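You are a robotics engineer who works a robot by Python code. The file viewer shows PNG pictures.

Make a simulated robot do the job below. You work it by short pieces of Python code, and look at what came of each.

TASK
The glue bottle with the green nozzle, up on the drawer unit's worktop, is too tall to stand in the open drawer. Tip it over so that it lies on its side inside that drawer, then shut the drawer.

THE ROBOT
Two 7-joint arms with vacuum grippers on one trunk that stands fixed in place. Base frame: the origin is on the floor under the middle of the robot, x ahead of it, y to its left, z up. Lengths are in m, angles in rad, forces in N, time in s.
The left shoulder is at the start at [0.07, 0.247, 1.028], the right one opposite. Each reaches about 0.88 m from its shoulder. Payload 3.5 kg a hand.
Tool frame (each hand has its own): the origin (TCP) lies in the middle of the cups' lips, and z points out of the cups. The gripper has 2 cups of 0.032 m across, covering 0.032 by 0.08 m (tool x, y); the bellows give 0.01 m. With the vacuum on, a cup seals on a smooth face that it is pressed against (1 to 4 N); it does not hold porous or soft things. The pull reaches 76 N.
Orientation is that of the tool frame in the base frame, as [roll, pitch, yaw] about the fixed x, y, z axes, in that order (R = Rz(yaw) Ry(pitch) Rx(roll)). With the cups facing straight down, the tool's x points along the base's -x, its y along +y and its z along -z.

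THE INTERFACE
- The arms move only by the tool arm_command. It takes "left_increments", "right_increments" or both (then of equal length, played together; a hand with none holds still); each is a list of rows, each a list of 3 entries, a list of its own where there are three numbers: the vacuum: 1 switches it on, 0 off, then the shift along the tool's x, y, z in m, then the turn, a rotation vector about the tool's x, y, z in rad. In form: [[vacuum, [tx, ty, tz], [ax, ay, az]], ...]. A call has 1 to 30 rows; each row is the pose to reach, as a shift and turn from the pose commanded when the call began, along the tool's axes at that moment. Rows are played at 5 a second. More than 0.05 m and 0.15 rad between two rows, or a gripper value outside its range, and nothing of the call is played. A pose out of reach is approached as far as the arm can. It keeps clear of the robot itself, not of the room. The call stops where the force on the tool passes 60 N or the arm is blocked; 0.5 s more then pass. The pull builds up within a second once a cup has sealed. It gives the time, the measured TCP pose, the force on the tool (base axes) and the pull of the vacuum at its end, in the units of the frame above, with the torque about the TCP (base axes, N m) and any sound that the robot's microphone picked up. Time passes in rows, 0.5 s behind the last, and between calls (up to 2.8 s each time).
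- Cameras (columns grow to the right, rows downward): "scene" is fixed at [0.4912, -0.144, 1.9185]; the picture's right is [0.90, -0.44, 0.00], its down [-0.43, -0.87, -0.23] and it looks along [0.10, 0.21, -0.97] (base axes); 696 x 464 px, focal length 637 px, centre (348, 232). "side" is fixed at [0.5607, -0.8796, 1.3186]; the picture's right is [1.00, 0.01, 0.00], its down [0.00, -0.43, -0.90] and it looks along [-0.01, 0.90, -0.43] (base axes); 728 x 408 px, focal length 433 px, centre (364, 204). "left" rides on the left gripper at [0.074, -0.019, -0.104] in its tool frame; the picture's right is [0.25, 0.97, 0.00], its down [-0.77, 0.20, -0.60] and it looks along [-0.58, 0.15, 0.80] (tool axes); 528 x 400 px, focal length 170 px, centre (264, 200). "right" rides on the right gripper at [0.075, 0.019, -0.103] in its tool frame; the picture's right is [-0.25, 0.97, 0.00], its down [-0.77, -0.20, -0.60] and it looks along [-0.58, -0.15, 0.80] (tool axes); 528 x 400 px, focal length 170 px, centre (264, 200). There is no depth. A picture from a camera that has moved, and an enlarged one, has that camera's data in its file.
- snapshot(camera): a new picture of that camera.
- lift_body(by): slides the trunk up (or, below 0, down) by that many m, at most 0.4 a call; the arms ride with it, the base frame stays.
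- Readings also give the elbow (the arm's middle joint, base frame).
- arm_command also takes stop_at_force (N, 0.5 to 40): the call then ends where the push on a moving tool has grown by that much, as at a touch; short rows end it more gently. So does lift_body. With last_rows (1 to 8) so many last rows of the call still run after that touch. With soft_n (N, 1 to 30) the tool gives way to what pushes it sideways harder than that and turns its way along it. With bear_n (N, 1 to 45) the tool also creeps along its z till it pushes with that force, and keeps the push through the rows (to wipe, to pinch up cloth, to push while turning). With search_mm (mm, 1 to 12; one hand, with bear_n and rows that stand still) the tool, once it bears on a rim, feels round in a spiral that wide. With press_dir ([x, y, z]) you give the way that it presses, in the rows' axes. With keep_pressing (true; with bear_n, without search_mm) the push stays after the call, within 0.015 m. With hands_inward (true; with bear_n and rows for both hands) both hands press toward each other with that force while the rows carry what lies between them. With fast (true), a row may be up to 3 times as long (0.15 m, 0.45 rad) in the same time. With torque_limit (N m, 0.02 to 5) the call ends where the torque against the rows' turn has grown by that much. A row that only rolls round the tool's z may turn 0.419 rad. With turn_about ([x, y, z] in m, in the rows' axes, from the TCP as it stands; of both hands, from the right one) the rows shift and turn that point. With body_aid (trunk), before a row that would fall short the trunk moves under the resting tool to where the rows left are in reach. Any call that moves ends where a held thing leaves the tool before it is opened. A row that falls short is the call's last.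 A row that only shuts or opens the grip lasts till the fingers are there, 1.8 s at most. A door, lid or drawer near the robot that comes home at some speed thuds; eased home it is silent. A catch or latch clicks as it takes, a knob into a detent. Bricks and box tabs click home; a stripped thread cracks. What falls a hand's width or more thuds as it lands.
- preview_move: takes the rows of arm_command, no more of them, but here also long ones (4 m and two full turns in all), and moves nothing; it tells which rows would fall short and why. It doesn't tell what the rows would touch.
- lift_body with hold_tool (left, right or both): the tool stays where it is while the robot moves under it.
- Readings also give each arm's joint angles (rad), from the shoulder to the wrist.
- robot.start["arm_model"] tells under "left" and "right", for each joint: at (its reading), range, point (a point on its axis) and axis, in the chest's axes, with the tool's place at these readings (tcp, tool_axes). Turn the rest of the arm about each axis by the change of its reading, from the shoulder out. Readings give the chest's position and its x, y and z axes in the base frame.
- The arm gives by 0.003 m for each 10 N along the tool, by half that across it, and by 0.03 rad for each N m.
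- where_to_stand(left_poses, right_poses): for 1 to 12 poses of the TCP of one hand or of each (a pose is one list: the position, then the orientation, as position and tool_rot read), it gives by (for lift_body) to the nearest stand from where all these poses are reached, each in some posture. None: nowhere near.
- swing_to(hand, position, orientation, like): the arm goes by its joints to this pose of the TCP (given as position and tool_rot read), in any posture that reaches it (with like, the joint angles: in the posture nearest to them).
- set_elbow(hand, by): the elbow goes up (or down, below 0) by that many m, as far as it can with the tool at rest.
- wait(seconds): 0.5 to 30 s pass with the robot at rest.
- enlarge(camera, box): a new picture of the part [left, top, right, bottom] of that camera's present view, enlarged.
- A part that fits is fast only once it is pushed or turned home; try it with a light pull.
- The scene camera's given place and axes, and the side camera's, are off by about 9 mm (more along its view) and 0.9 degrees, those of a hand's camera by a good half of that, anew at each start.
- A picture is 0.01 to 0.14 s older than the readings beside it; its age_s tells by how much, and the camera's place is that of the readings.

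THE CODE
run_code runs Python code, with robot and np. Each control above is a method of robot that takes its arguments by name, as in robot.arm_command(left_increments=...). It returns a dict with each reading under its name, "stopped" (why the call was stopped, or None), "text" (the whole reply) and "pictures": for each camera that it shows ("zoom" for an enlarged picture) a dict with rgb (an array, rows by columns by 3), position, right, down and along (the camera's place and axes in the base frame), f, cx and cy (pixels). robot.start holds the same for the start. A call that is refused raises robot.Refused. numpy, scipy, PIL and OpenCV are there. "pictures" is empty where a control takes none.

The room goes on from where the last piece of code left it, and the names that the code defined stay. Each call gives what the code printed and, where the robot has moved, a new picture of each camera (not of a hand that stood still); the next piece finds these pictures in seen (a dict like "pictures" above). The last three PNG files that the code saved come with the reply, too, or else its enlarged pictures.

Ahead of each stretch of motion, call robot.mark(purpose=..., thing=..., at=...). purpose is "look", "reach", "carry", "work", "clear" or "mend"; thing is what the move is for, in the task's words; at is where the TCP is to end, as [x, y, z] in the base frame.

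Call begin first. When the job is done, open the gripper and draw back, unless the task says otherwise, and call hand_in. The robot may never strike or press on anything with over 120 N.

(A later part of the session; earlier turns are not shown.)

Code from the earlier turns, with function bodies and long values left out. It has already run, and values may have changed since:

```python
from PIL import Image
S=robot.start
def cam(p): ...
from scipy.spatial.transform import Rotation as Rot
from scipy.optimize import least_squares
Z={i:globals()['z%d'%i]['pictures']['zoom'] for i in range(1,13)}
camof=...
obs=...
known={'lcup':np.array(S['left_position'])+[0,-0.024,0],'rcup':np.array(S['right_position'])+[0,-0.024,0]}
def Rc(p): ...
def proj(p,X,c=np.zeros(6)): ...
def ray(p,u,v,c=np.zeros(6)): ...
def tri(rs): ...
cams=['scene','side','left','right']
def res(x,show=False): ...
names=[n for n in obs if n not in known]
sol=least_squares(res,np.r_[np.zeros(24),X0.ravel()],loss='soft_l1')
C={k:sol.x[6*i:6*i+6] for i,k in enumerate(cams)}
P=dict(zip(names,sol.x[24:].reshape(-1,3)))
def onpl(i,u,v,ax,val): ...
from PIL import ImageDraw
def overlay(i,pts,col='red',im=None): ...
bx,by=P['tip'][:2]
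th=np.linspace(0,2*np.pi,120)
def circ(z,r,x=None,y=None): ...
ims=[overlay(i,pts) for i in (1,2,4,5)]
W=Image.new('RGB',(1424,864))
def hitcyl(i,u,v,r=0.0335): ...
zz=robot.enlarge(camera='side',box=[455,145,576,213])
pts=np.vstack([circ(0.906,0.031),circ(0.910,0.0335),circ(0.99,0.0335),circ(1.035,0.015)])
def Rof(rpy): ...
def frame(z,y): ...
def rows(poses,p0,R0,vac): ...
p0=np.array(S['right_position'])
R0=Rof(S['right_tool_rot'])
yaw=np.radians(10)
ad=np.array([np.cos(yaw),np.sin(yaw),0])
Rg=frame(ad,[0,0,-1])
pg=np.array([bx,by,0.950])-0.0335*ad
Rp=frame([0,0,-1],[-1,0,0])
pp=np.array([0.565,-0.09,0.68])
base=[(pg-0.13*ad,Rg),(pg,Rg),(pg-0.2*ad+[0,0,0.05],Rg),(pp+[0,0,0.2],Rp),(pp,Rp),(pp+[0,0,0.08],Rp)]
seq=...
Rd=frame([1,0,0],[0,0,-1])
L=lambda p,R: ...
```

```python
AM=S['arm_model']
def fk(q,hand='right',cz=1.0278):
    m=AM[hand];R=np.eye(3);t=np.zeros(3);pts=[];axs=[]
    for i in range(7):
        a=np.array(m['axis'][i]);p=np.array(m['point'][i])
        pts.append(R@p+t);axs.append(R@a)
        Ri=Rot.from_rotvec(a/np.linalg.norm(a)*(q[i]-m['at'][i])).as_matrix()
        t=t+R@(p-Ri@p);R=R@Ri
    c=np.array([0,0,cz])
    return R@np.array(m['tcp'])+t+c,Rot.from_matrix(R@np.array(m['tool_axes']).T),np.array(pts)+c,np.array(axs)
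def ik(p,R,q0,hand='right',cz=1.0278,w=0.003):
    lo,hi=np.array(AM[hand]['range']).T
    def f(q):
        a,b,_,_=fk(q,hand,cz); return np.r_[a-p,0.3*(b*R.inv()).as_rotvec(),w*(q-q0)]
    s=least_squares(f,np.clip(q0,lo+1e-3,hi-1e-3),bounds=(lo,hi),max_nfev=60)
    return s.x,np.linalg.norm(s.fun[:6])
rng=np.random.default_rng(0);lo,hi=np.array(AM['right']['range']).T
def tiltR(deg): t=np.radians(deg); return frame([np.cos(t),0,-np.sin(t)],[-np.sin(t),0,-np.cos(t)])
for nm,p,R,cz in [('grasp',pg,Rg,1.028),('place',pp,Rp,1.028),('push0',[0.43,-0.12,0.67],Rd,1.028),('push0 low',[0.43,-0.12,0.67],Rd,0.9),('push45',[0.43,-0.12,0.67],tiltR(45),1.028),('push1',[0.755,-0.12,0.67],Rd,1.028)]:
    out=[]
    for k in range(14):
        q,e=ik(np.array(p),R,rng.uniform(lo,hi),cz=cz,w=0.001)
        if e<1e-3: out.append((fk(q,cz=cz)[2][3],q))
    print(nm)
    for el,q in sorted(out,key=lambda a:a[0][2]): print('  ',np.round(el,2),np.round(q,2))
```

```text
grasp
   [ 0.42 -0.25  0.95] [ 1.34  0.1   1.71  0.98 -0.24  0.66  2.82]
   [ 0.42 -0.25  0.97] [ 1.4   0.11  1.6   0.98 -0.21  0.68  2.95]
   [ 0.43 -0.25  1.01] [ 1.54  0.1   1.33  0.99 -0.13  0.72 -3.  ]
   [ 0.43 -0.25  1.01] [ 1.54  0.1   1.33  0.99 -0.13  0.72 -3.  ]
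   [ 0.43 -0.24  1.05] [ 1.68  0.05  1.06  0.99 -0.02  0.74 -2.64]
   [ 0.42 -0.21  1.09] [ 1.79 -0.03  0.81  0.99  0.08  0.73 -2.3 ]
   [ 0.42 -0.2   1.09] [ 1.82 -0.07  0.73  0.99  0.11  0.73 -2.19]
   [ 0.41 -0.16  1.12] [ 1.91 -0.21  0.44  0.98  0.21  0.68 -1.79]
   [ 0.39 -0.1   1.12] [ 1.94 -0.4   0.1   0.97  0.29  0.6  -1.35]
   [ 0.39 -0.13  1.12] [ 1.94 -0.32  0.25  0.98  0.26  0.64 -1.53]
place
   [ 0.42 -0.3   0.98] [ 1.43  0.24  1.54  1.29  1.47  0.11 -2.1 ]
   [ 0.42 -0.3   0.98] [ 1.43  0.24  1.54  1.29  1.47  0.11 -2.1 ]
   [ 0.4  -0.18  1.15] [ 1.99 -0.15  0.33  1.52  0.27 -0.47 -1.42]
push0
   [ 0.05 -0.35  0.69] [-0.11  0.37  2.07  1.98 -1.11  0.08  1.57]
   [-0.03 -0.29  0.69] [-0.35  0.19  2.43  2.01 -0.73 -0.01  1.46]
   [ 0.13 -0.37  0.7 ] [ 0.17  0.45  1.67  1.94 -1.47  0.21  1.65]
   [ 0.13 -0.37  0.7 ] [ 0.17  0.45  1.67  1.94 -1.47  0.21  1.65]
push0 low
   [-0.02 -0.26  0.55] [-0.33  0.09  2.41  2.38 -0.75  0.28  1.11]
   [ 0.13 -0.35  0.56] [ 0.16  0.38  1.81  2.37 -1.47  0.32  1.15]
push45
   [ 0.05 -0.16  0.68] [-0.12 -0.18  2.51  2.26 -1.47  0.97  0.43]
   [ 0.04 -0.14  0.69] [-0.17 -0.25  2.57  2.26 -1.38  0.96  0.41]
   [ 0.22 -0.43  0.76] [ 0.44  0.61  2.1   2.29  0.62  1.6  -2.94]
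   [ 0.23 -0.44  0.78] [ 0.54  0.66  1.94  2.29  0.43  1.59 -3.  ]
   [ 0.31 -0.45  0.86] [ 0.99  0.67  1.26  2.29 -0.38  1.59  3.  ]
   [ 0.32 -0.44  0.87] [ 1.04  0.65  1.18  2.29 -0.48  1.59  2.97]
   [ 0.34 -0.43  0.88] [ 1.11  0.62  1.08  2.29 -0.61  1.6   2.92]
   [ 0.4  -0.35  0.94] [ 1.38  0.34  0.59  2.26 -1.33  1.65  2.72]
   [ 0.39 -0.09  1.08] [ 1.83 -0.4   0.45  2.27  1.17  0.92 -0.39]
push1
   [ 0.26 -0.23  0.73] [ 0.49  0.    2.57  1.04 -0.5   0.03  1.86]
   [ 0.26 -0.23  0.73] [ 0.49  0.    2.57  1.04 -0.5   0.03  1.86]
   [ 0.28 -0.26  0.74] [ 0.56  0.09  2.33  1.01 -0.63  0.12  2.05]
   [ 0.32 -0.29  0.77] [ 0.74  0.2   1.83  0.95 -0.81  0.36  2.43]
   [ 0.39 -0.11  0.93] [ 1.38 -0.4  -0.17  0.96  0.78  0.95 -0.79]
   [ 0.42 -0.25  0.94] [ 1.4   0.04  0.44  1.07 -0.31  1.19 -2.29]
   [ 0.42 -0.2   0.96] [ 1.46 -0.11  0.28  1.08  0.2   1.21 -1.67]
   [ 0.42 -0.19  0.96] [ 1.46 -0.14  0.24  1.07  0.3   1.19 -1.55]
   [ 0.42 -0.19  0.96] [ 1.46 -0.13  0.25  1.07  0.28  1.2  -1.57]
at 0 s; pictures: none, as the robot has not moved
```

```python
from scipy.spatial.transform import Slerp
from math import comb
def bez(cp,s):
    n=len(cp)-1; return sum(comb(n,i)*s**i*(1-s)**(n-i)*np.array(c,float) for i,c in enumerate(cp))
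def trap(t,a=0.2,b=0.25):
    t=np.clip(t,0,1); v=1/(1-a/2-b/2)
    return v*t*t/(2*a) if t<a else (1-v*(1-t)**2/(2*b) if t>1-b else v*(t-a/2))
def slerp(Ra,Rb,s): return Ra*Rot.from_rotvec((Ra.inv()*Rb).as_rotvec()*s)
def steps(poses,p0,R0):
    ps=[(p0,R0)]+poses
    return max(np.linalg.norm(np.array(a[0])-b[0]) for a,b in zip(ps,ps[1:])),max((a[1].inv()*b[1]).magnitude() for a,b in zip(ps,ps[1:]))
t12=np.linspace(0,2*np.pi,16,endpoint=False)
ring=lambda r,z,y=0:np.c_[r*np.cos(t12),y+r*np.sin(t12),z+0*t12]
TOOL=np.vstack([ring(.016,0,.024),ring(.016,0,-.024),ring(.027,-.06),ring(.034,-.11),ring(.036,-.14),ring(.05,-.19),[[-.05,.018,-.06],[-.05,-.018,-.06],[-.05,.018,-.1],[0,-.045,-.06],[.085,.03,-.1]]])
def boxd(X,lo,hi): 
    return np.linalg.norm(np.maximum(np.maximum(np.array(lo)-X,X-np.array(hi)),0),axis=-1).min()
WT=([0.722,-1.5,0.865],[1.4,0.355,0.908])
pg=np.array([bx,by,0.9515])-0.0335*ad
pre=pg-0.03*ad+[0,0,0.007]
cp=[p0,p0+[0.08,0.05,-0.10],pre-0.15*ad+[0,0,0.02],pre]
N=26
path=[(bez(cp,trap(k/N,.15,.35)),slerp(R0,Rg,trap(k/(N-5),.15,.3))) for k in range(1,N+1)]
print(steps(path,p0,R0))
for p,R in path[12:]: print(np.round(p,3),round(boxd(p+R.apply(TOOL),*WT),3))
print(robot.preview_move(right_increments=rows(path,p0,R0,0))['text'])
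```

```text
(np.float64(0.02442319541333226), 0.1352021567859195)
[ 0.644 -0.048  1.033] 0.128
[ 0.662 -0.04   1.02 ] 0.103
[ 0.682 -0.032  1.008] 0.079
[ 0.701 -0.024  0.997] 0.057
[ 0.722 -0.017  0.987] 0.04
[ 0.741 -0.01   0.979] 0.031
[ 0.758 -0.005  0.972] 0.024
[ 0.774 -0.001  0.968] 0.02
[0.787 0.002 0.964] 0.016
[0.798 0.005 0.962] 0.014
[0.807 0.007 0.96 ] 0.012
[0.813 0.008 0.959] 0.011
[0.816 0.008 0.959] 0.011
[0.818 0.009 0.958] 0.01
every row is in reach
at 0 s; pictures: scene, side
```

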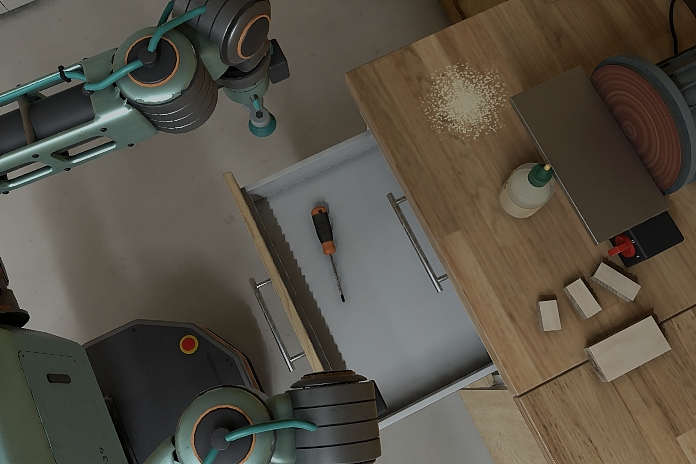

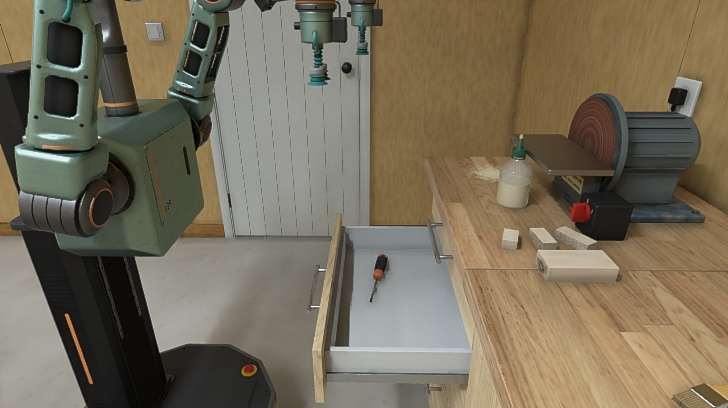

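```python
robot.mark(purpose='reach',thing='glue bottle with the green nozzle',at=pg.tolist())
r=robot.arm_command(right_increments=rows(path,p0,R0,0))
print(r['text'])
cp_,cR=path[-1]
print(cp_,(Rof(r['right_tool_rot'])*cR.inv()).as_rotvec())
for i,(c,b) in zip((14,15,16),[('side',[420,140,560,219]),('scene',[420,135,590,250]),('right',[160,60,400,242])]):
    Z[i]=robot.enlarge(camera=c,box=b)['pictures']['zoom'];camof[i]=c
```

```text
time_s: 5.5
left_position: [0.5381, 0.2093, 1.2122]
left_tool_rot: [-3.141, -0.002, 3.14]
left_contact_force: [-0.1, -0.3, 0.6]
left_moment: [0.0, 0.01, -0.04]
left_pull: 0.0
left_joint angles: [2.801, -0.086, 0.126, 1.171, 0.634, -1.634, -0.487]
left_elbow: [0.2178, 0.2129, 1.3521]
right_position: [0.8179, 0.0082, 0.9585]
right_tool_rot: [-1.566, 0.003, -1.394]
right_contact_force: [-1.0, -0.7, -0.3]
right_moment: [0.04, 0.03, -0.02]
right_pull: 0.0
right_joint angles: [2.023, -0.234, 0.394, 1.18, 0.274, 0.761, -1.639]
right_elbow: [0.3949, -0.1481, 1.1526]
right joints allow a turn about the tool's z of: [6.283, -0.524]
trunk travel left (down, up): [-0.524, 0.316]
chest position: [-0.0006, 0.0005, 1.0279]
chest axes: [[1.0, 0.0, -0.0002], [0.0, 1.0, 0.0], [0.0002, 0.0, 1.0]]
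[0.81769712 0.00862866 0.9585    ] [ 0.00379204 -0.00419822  0.0022562 ]
at 6 s; pictures: scene, right, side, 031_zoom.png, 032_zoom.png, 033_zoom.png
```

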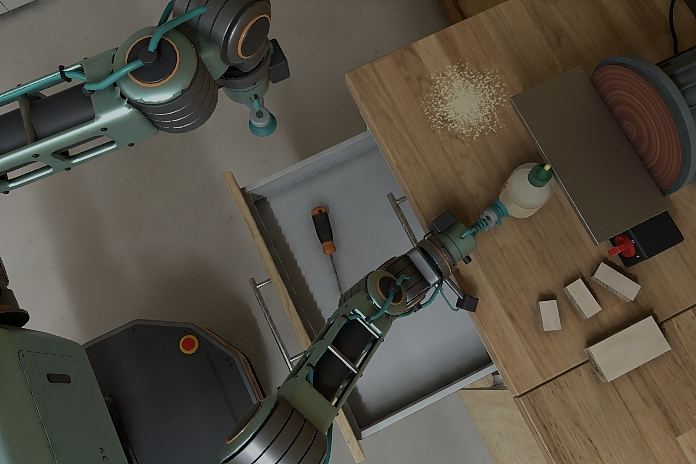

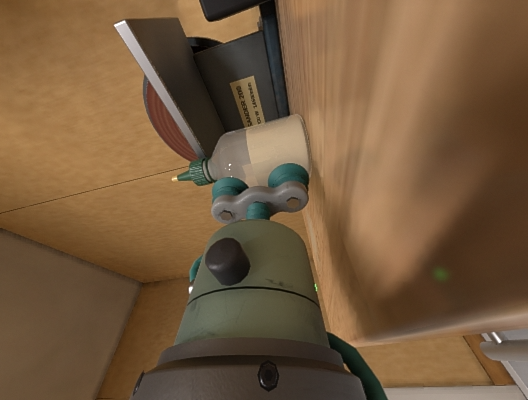

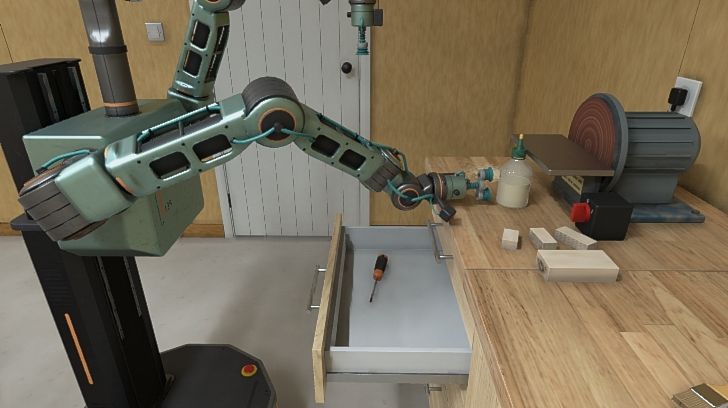

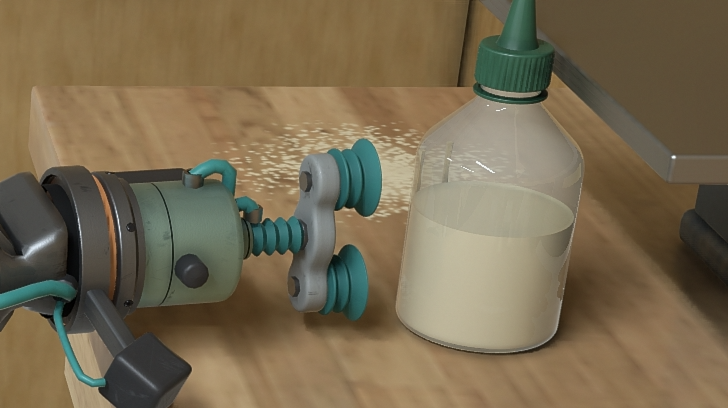

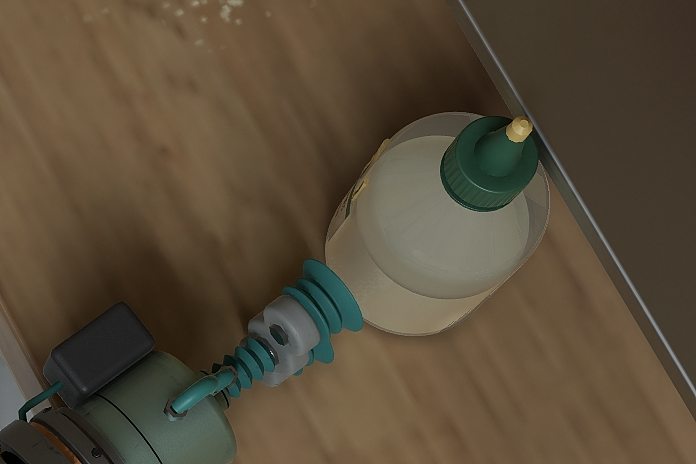

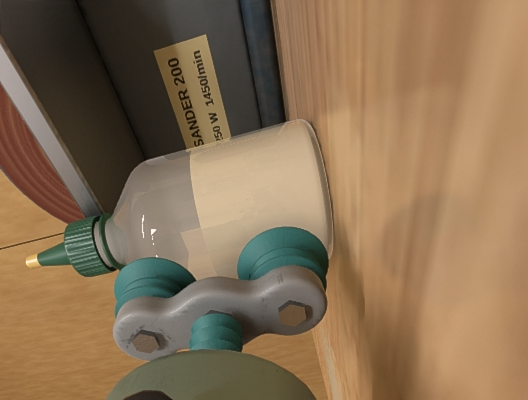

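```python
pm=np.array(r['right_position']);Rm=Rof(r['right_tool_rot'])
rg=lambda rr,z,y=0:np.c_[rr*np.cos(th),y+rr*np.sin(th),z+0*th]
cups=pm+Rm.apply(np.vstack([rg(.016,0,.024),rg(.016,0,-.024)]))
pts=np.vstack([cups,circ(0.908,0.031),circ(0.911,0.0335),circ(0.988,0.0335),circ(1.035,0.015)])
overlay(14,pts).resize((1456,816),Image.LANCZOS).save('a.png')
overlay(15,pts).resize((1392,928),Image.LANCZOS).save('b.png')
C['r0']=np.zeros(6);camof[16]='r0'
overlay(16,pts).resize((1056,800),Image.LANCZOS).save('c.png')
```

```text
at 6 s; pictures: a.png, b.png, c.png
```

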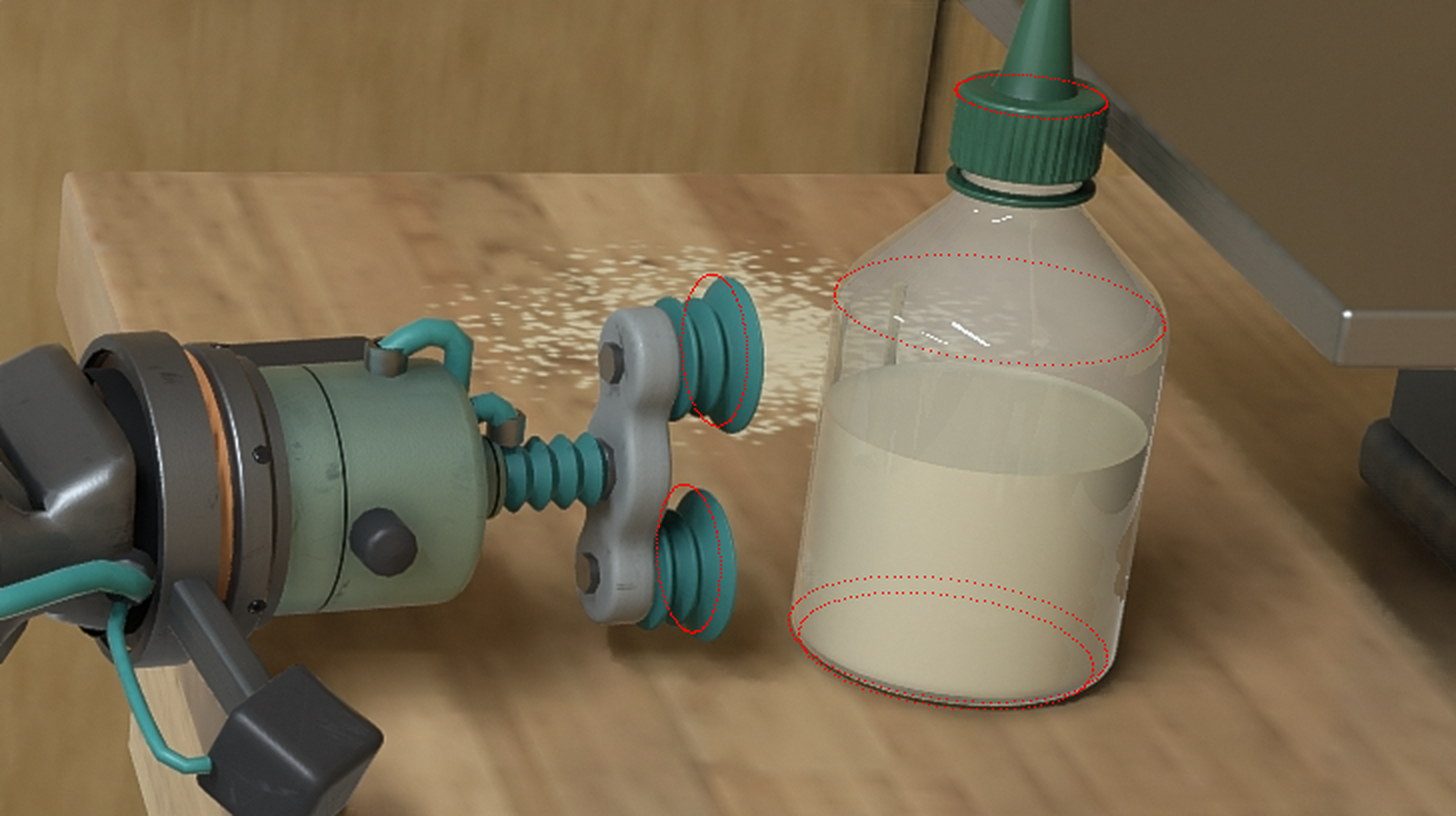

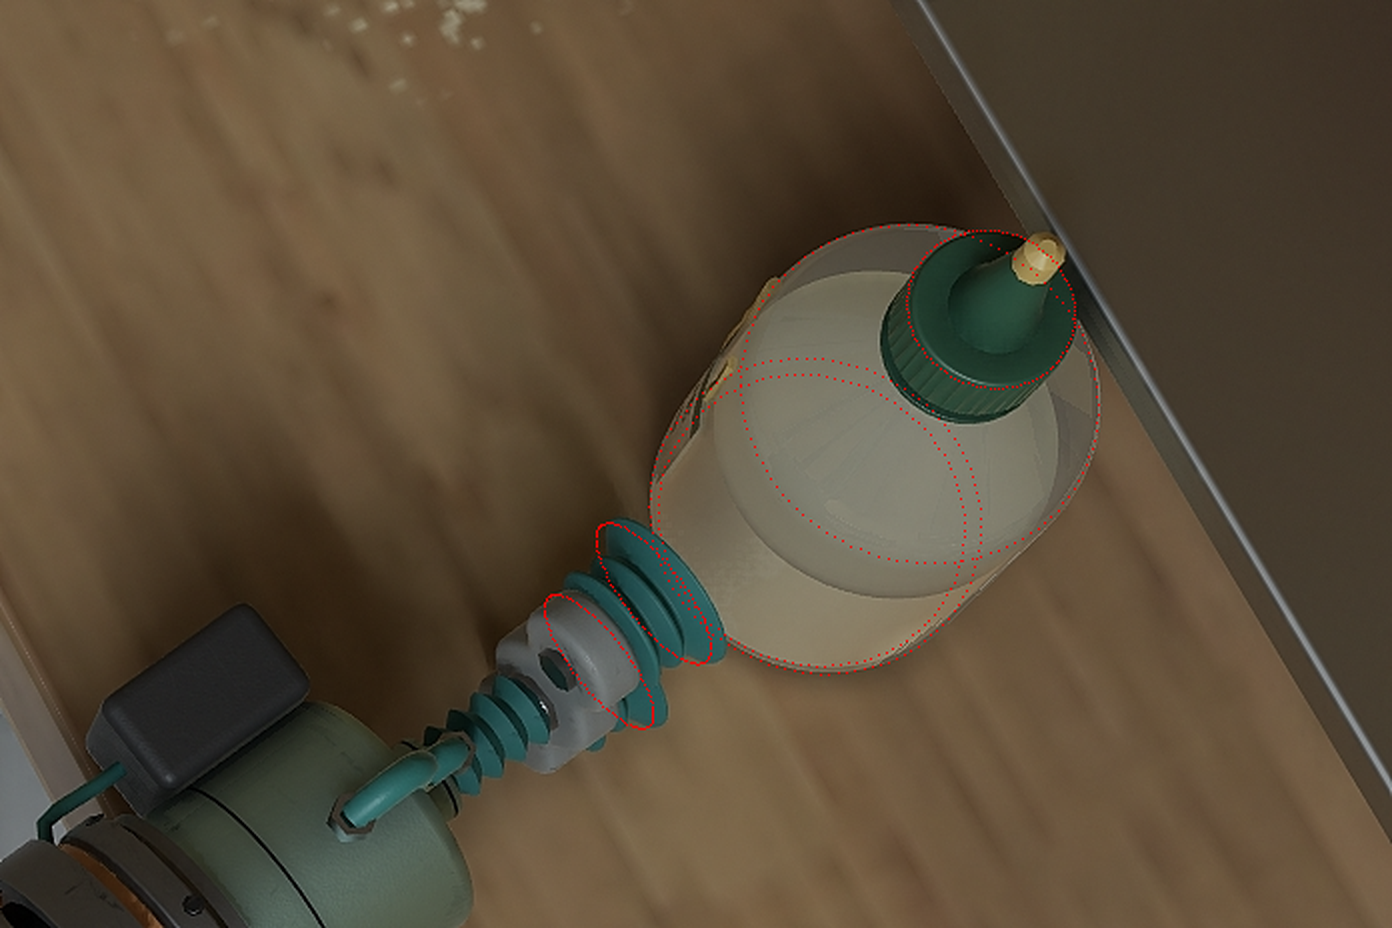

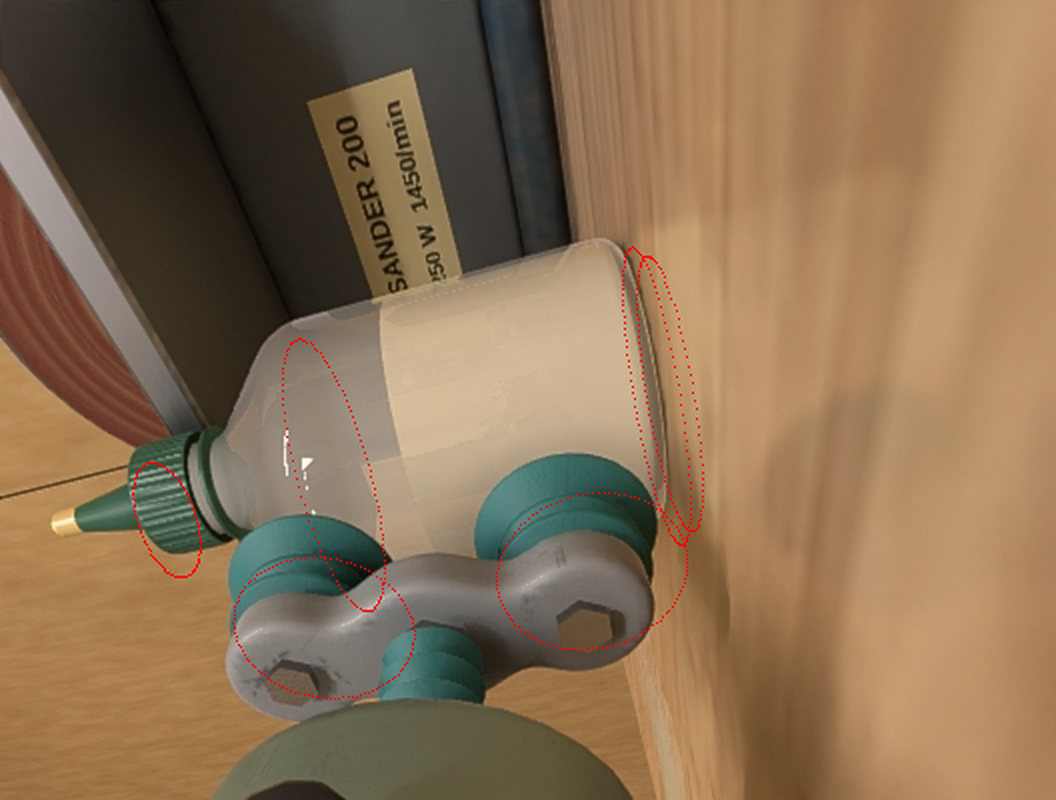

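```python
camof[16]='right'
Z[17]=seen['right'];camof[17]='right'
Rrel=Rm*R0.inv()
def cc(i,C):
    c=C[camof[i]]
    return np.r_[Rrel.apply(c[:3]),Rrel.apply(c[3:])] if i in(16,17) else c
obs['tip']+=[(16,26,261.5)] if len(obs['tip'])==4 else []
lips={(16,.024):[(475,530),(490,490),(530,462),(575,453),(620,466),(648,495),(657,525)],
      (16,-.024):[(229,580),(238,545),(270,522),(310,515),(350,526),(380,550)],
      (14,-.024):[(728,276),(754,302),(763,352),(757,405),(734,433)],
      (14,.024):[(701,488),(727,515),(736,562),(730,615),(708,641)],
      (15,-.024):[(622,517),(660,537),(700,581),(725,635),(719,661)]}
thd=np.linspace(0,2*np.pi,1500)
def res2(x,show=False):
    C={k:x[6*i:6*i+6] for i,k in enumerate(cams)}
    P=dict(zip(names,x[24:-1].reshape(-1,3)));P.update(known)
    r=[]
    for n in obs:
        for i,u,v in obs[n]:
            e=(proj(Z[i],P[n],cc(i,C))-[u,v]); r+=list(e/(3 if n in known else 1.5))
            if show and np.abs(e).max()>1.5: print('   ',n,i,np.round(e,1))
    for (i,y),l in lips.items():
        uv=proj(Z[i],pm+Rm.apply(np.c_[x[-1]*np.cos(thd),y+x[-1]*np.sin(thd),0*thd]),cc(i,C));m=uv.mean(0)
        for a in np.array(l)/2:
            d=np.linalg.norm(uv-a,axis=1);k=d.argmin();t=uv[(k+1)%1499]-uv[(k-1)%1499];nn=np.array([t[1],-t[0]])/np.linalg.norm(t)
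            r.append(nn@(a-uv[k])/1.0)
            if show: print(round(r[-1],1),end=' ')
    for k in cams:
        s=1 if k in('scene','side') else .55
        r+=list(C[k][:3]/(.006*s))+list(C[k][3:]/(.01*s))
    return np.array(r)
s2=least_squares(res2,np.r_[sol.x,0.016],loss='soft_l1',x_scale=0.001)
res2(s2.x,True);print(s2.x[-1])
C={k:s2.x[6*i:6*i+6] for i,k in enumerate(cams)}
P=dict(zip(names,s2.x[24:-1].reshape(-1,3)))
for k in C: print(k,np.round(C[k],4))
for n in names: print(n,np.round(P[n],4))
def overlay(i,pts,col='red',im=None):
    im=im or Image.fromarray(Z[i]['rgb']).copy(); d=ImageDraw.Draw(im)
    for u,v in proj(Z[i],np.array(pts),cc(i,C)): d.point((u,v),fill=col)
    return im
bx,by=P['tip'][:2]
pts=np.vstack([cups,circ(0.909,0.031),circ(0.912,0.0335),circ(0.989,0.0335),circ(1.036,0.015)])
overlay(14,pts).resize((1456,816),Image.LANCZOS).save('a.png')
overlay(15,pts).resize((1392,928),Image.LANCZOS).save('b.png')
overlay(16,pts).resize((1056,800),Image.LANCZOS).save('c.png')
```

```text
tip 16 [0.6 1.6]
    sdend 6 [-0.   1.7]
    sdend 7 [-1.9  0.1]
    sdend 9 [-1.6  0.7]
    lcup 11 [ 1.4 -1.6]
-0.5 0.8 0.0 0.1 -0.4 -0.4 0.7 -1.1 -0.1 -0.2 0.5 -0.1 -1.1 0.2 0.7 -0.1 -0.2 0.3 -0.1 0.7 -0.0 -0.4 0.5 -0.0 0.1 0.3 -0.2 0.4 0.016381626314826196
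scene [ 0.0064  0.0052 -0.0121  0.0161  0.0019 -0.0013]
side [-0.0028  0.004  -0.0008  0.009   0.0033  0.0036]
left [-0.003  -0.0017  0.0048 -0.0018  0.0022 -0.0045]
right [ 0.0003  0.0027  0.0106  0.0012 -0.0138  0.0031]
tip [0.877  0.0194 1.068 ]
sdtip [0.56   0.0329 0.6213]
dfL_in [0.4684 0.351  0.7211]
dfR_in [ 0.4663 -0.2452  0.7225]
hL [0.4134 0.152  0.6529]
hR [ 0.412  -0.0462  0.6574]
uhL [0.7127 0.1512 0.7966]
uhR [ 0.7117 -0.0479  0.7963]
wtc [0.7224 0.3505 0.9069]
sdend [0.5978 0.2323 0.6388]
sandc [ 0.8947 -0.1052  1.0334]
dfL_out [0.4525 0.3513 0.7202]
dfR_out [ 0.4497 -0.2445  0.722 ]
at 6 s; pictures: a.png, b.png, c.png
```

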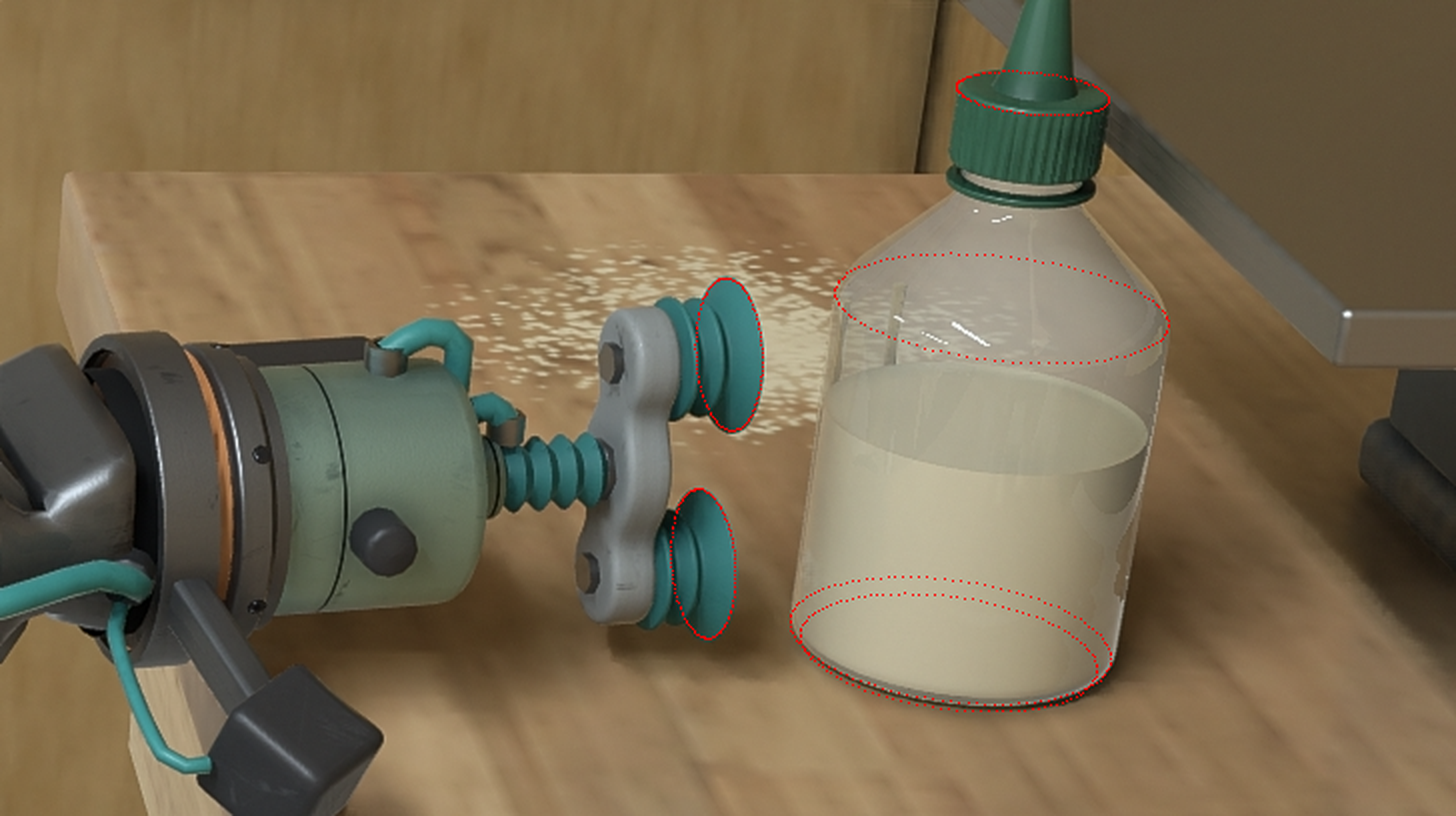

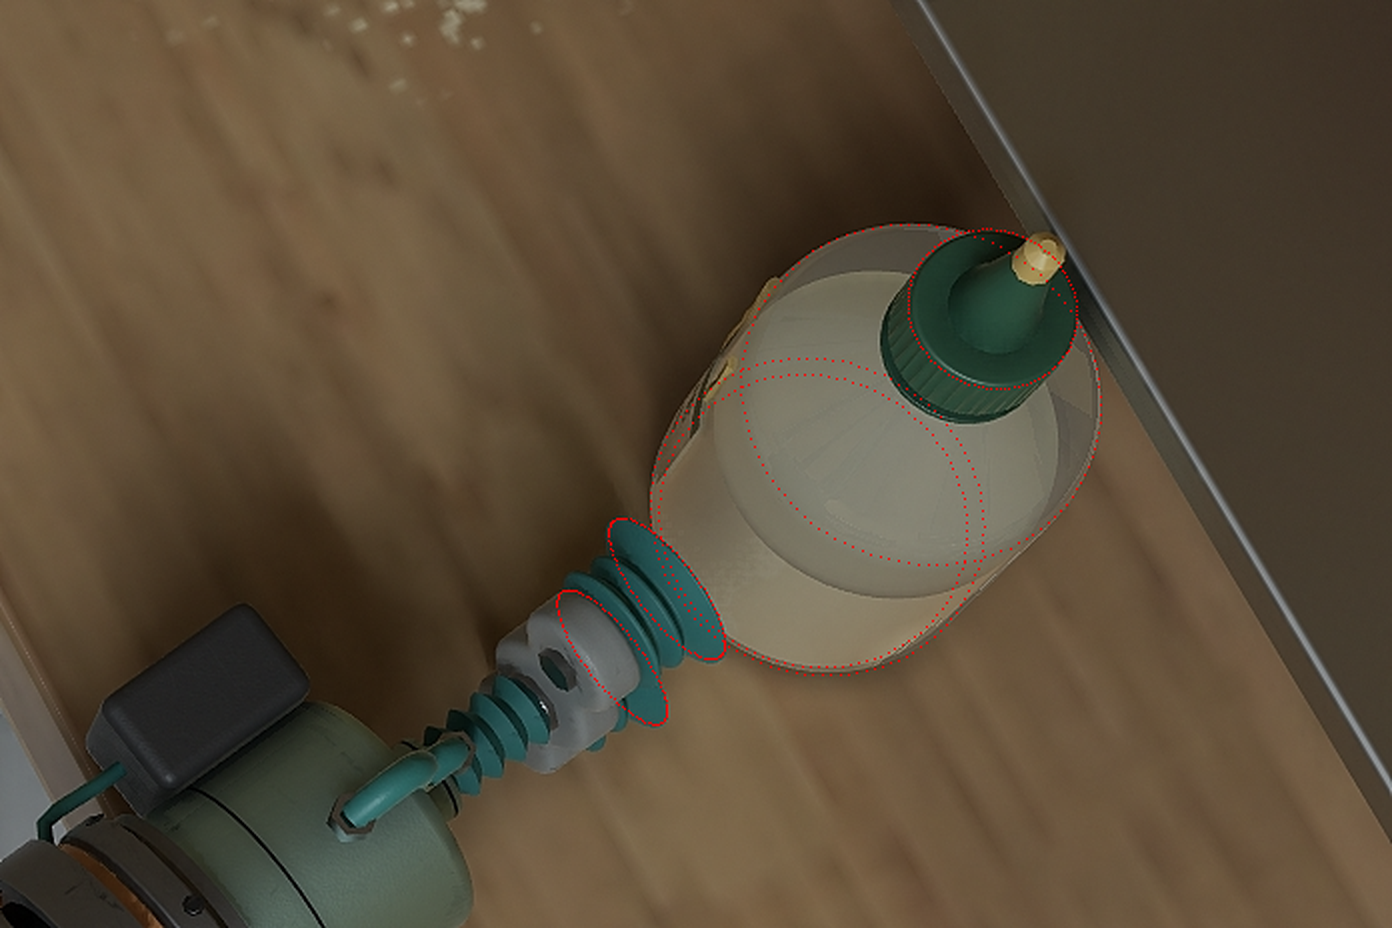

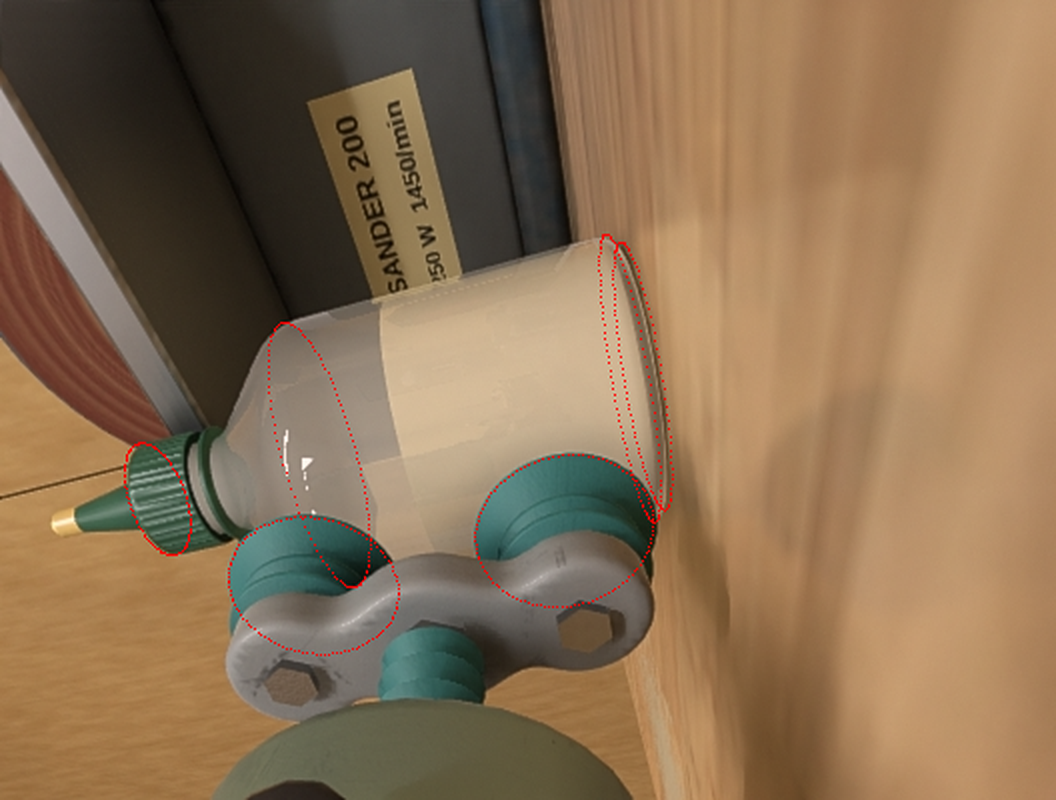

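```python
pg=np.array([bx,by,0.952])-0.0335*ad
off=cp_-pm
end=pg+0.0025*ad+off
cp=[cp_,cp_+0.008*ad+[0,0,-0.005],end-0.014*ad,end]
path=[(bez(cp,trap(k/9,.15,.6)),Rg) for k in range(1,10)]+[(end,Rg)]*2
r=robot.arm_command(right_increments=rows(path,cp_,cR,1))
cp_,cR=path[-1]
def show(r): print('\n'.join(l for l in r['text'].split('\n') if not l.startswith('left') and not l.startswith('chest axes')),'\nstopped:',r['stopped'])
show(r)
for i,(c,b) in zip((18,19),[('side',[420,130,578,219]),('right',[160,60,400,242])]):
    Z[i]=robot.enlarge(camera=c,box=b)['pictures']['zoom'];camof[i]=c
```

```text
time_s: 8.4
right_position: [0.8457, 0.013, 0.9521]
right_tool_rot: [-1.568, 0.0, -1.397]
right_contact_force: [0.0, 0.3, 0.7]
right_mean force: [-0.16, 0.13, 0.04]
right_moment: [-0.04, -0.04, -0.1]
right_pull: 75.6
right_joint angles: [1.932, -0.262, 0.354, 0.991, 0.243, 0.67, -1.665]
right_elbow: [0.399, -0.147, 1.1223]
right joints allow a turn about the tool's z of: [6.283, -0.524]
trunk travel left (down, up): [-0.524, 0.316]
chest position: [-0.0005, 0.0006, 1.0279] 
stopped: None
at 8 s; pictures: scene, right, side, 036_zoom.png, 037_zoom.png
```

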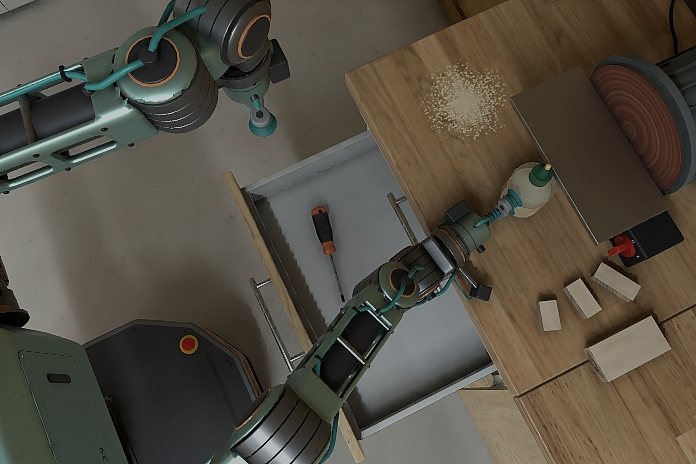

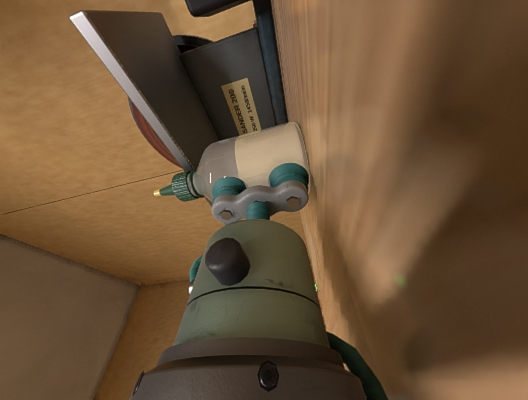

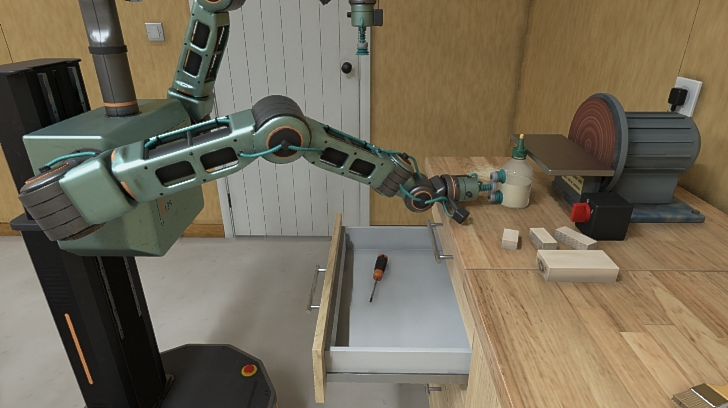

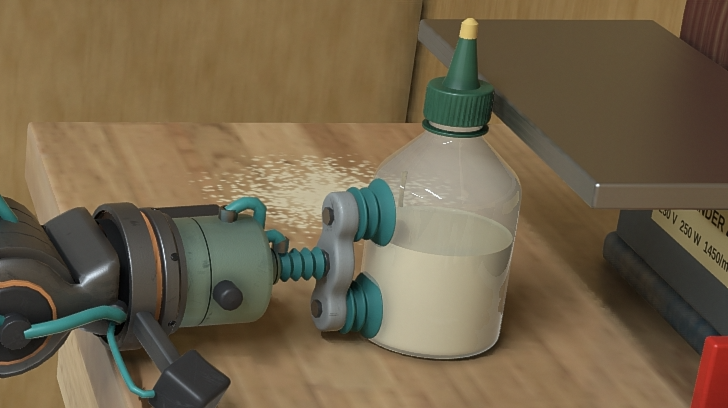

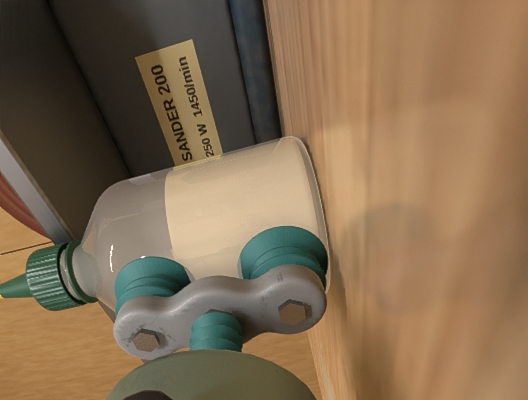

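```python
pm2=np.array(r['right_position']);Rm2=Rof(r['right_tool_rot'])
cx_,cy_=(pm2+0.0335*ad)[:2]
BW=np.vstack([circ(z,rr,cx_,cy_)[::5] for z,rr in [(.91,.033),(.93,.0335),(.95,.0335),(.97,.0335),(.988,.0335),(1.0,.024),(1.012,.015),(1.025,.015),(1.036,.015),(1.05,.007),(1.069,.004)]])
BT=Rm2.inv().apply(BW-pm2)
boxes={'wt':([0.721,-1.5,0.865],[1.4,0.355,0.9095]),'sand':([0.895,-0.105,1.022],[1.03,0.145,1.034]),'uh':([0.705,-0.05,0.789],[0.75,0.153,0.804]),'cab':([0.748,-0.25,0.722],[1.2,0.35,0.87]),'front':([0.449,-0.246,0.58],[0.482,0.352,0.722])}
pp=np.array([0.562,-0.088,0.698])
cp=[cp_,cp_+[-0.13,-0.025,0.06],[0.56,-0.07,1.03],[0.55,-0.088,0.93],[0.562,-0.088,0.82],pp]
ss=np.linspace(0,1,400);cv=np.array([bez(cp,s) for s in ss]);al=np.r_[0,np.cumsum(np.linalg.norm(np.diff(cv,axis=0),axis=1))];al/=al[-1]
N=30
path=[]
for k in range(1,N+1):
    a=trap(k/N,.2,.25); path.append((bez(cp,np.interp(a,al,ss)),slerp(Rg,Rp,trap((k-5)/19,.25,.25))))
print(steps(path,cp_,cR))
for p,R in path:
    X=p+R.apply(np.vstack([BT,TOOL])); print(np.round(p,3),{n:round(float(boxd(X,*b)),3) for n,b in boxes.items()})
print(robot.preview_move(right_increments=rows(path,cp_,cR,1))['text'])
```

```text
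(np.float64(0.02350361682998906), 0.1107643876029097)
[0.845 0.014 0.953] {'wt': 0.001, 'sand': 0.002, 'uh': 0.11, 'cab': 0.041, 'front': 0.252}
[0.839 0.013 0.955] {'wt': 0.003, 'sand': 0.008, 'uh': 0.114, 'cab': 0.043, 'front': 0.25}
[0.83  0.011 0.959] {'wt': 0.007, 'sand': 0.016, 'uh': 0.12, 'cab': 0.047, 'front': 0.247}
[0.818 0.008 0.964] {'wt': 0.012, 'sand': 0.022, 'uh': 0.126, 'cab': 0.052, 'front': 0.243}
[0.802 0.005 0.97 ] {'wt': 0.018, 'sand': 0.031, 'uh': 0.133, 'cab': 0.058, 'front': 0.238}
[ 0.782 -0.     0.977] {'wt': 0.024, 'sand': 0.047, 'uh': 0.134, 'cab': 0.064, 'front': 0.235}
[ 0.76  -0.006  0.983] {'wt': 0.028, 'sand': 0.067, 'uh': 0.137, 'cab': 0.067, 'front': 0.237}
[ 0.738 -0.013  0.987] {'wt': 0.029, 'sand': 0.087, 'uh': 0.139, 'cab': 0.068, 'front': 0.244}
[ 0.716 -0.02   0.991] {'wt': 0.027, 'sand': 0.108, 'uh': 0.135, 'cab': 0.067, 'front': 0.258}
[ 0.693 -0.027  0.992] {'wt': 0.023, 'sand': 0.128, 'uh': 0.129, 'cab': 0.063, 'front': 0.277}
[ 0.671 -0.034  0.991] {'wt': 0.018, 'sand': 0.148, 'uh': 0.123, 'cab': 0.065, 'front': 0.288}
[ 0.649 -0.042  0.988] {'wt': 0.036, 'sand': 0.16, 'uh': 0.116, 'cab': 0.078, 'front': 0.272}
[ 0.629 -0.051  0.981] {'wt': 0.05, 'sand': 0.169, 'uh': 0.114, 'cab': 0.095, 'front': 0.252}
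[ 0.61  -0.058  0.969] {'wt': 0.057, 'sand': 0.18, 'uh': 0.117, 'cab': 0.103, 'front': 0.227}
[ 0.593 -0.066  0.954] {'wt': 0.059, 'sand': 0.19, 'uh': 0.12, 'cab': 0.102, 'front': 0.198}
[ 0.581 -0.072  0.935] {'wt': 0.056, 'sand': 0.203, 'uh': 0.113, 'cab': 0.102, 'front': 0.169}
[ 0.572 -0.077  0.914] {'wt': 0.04, 'sand': 0.219, 'uh': 0.099, 'cab': 0.087, 'front': 0.142}
[ 0.567 -0.08   0.891] {'wt': 0.032, 'sand': 0.238, 'uh': 0.09, 'cab': 0.067, 'front': 0.116}
[ 0.563 -0.083  0.868] {'wt': 0.035, 'sand': 0.259, 'uh': 0.069, 'cab': 0.062, 'front': 0.092}
[ 0.561 -0.085  0.845] {'wt': 0.048, 'sand': 0.282, 'uh': 0.046, 'cab': 0.065, 'front': 0.071}
[ 0.561 -0.086  0.821] {'wt': 0.074, 'sand': 0.304, 'uh': 0.04, 'cab': 0.067, 'front': 0.052}
[ 0.561 -0.087  0.798] {'wt': 0.101, 'sand': 0.295, 'uh': 0.046, 'cab': 0.069, 'front': 0.04}
[ 0.561 -0.088  0.775] {'wt': 0.12, 'sand': 0.292, 'uh': 0.062, 'cab': 0.07, 'front': 0.037}
[ 0.561 -0.088  0.754] {'wt': 0.115, 'sand': 0.294, 'uh': 0.079, 'cab': 0.07, 'front': 0.037}
[ 0.562 -0.088  0.737] {'wt': 0.111, 'sand': 0.299, 'uh': 0.094, 'cab': 0.071, 'front': 0.037}
[ 0.562 -0.088  0.723] {'wt': 0.109, 'sand': 0.303, 'uh': 0.105, 'cab': 0.075, 'front': 0.038}
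[ 0.562 -0.088  0.712] {'wt': 0.109, 'sand': 0.307, 'uh': 0.107, 'cab': 0.08, 'front': 0.038}
[ 0.562 -0.088  0.704] {'wt': 0.109, 'sand': 0.311, 'uh': 0.108, 'cab': 0.084, 'front': 0.038}
[ 0.562 -0.088  0.7  ] {'wt': 0.109, 'sand': 0.312, 'uh': 0.109, 'cab': 0.087, 'front': 0.038}
[ 0.562 -0.088  0.698] {'wt': 0.109, 'sand': 0.313, 'uh': 0.11, 'cab': 0.088, 'front': 0.038}
every row is in reach
at 8 s; pictures: scene, side
```

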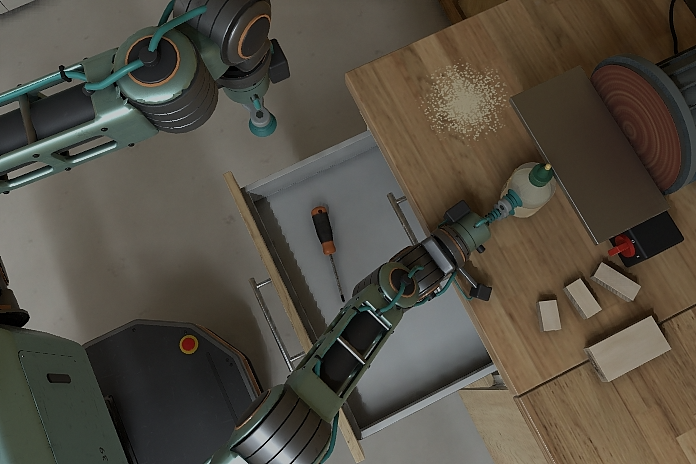

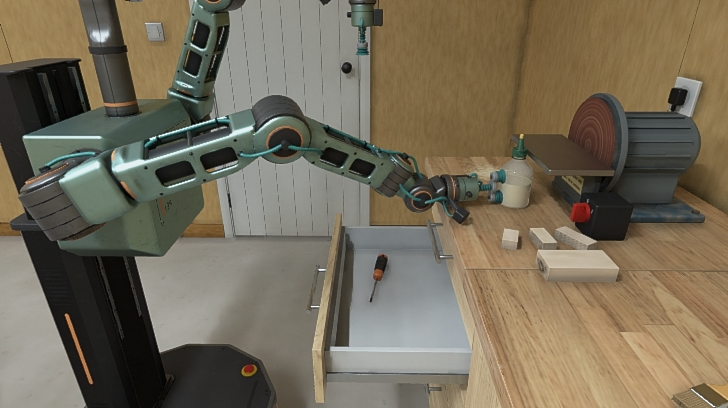

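```python
pp=np.array([0.562,-0.088,0.700])
cp=[cp_,cp_+[-0.13,-0.025,0.07],[0.56,-0.07,1.05],[0.545,-0.088,0.93],[0.562,-0.088,0.82],pp]
cv=np.array([bez(cp,s) for s in ss]);al=np.r_[0,np.cumsum(np.linalg.norm(np.diff(cv,axis=0),axis=1))];al/=al[-1]
path=[(bez(cp,np.interp(trap(k/N,.2,.25),al,ss)),slerp(Rg,Rp,trap((k-5)/19,.25,.25))) for k in range(1,N+1)]
print({n:round(min(float(boxd(p+R.apply(np.vstack([BT,TOOL])),*b)) for p,R in path[5:]),3) for n,b in boxes.items()})
robot.mark(purpose='carry',thing='glue bottle with the green nozzle',at=[0.562,-0.088,0.685])
r=robot.arm_command(right_increments=rows(path,cp_,cR,1))
cp_,cR=path[-1]
show(r)
for i,(c,b) in zip((20,21,22),[('side',[290,240,500,390]),('scene',[270,240,480,420]),('right',[130,60,400,264])]):
    Z[i]=robot.enlarge(camera=c,box=b)['pictures']['zoom'];camof[i]=c
```

```text
{'wt': 0.028, 'sand': 0.046, 'uh': 0.04, 'cab': 0.063, 'front': 0.037}
time_s: 14.7
right_position: [0.5623, -0.0908, 0.7006]
right_tool_rot: [-3.138, -0.002, -1.564]
right_contact_force: [0.4, 0.2, -2.4]
right_moment: [-0.12, -0.09, 0.08]
right_pull: 76.2
right_joint angles: [1.977, -0.016, 0.557, 1.536, 0.56, -0.431, -1.581]
right_elbow: [0.408, -0.2214, 1.1456]
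right joints allow a turn about the tool's z of: [5.061, -1.745]
trunk travel left (down, up): [-0.524, 0.316]
chest position: [-0.0006, 0.0006, 1.0275] 
stopped: None
at 15 s; pictures: scene, right, side, 042_zoom.png, 043_zoom.png, 044_zoom.png
```

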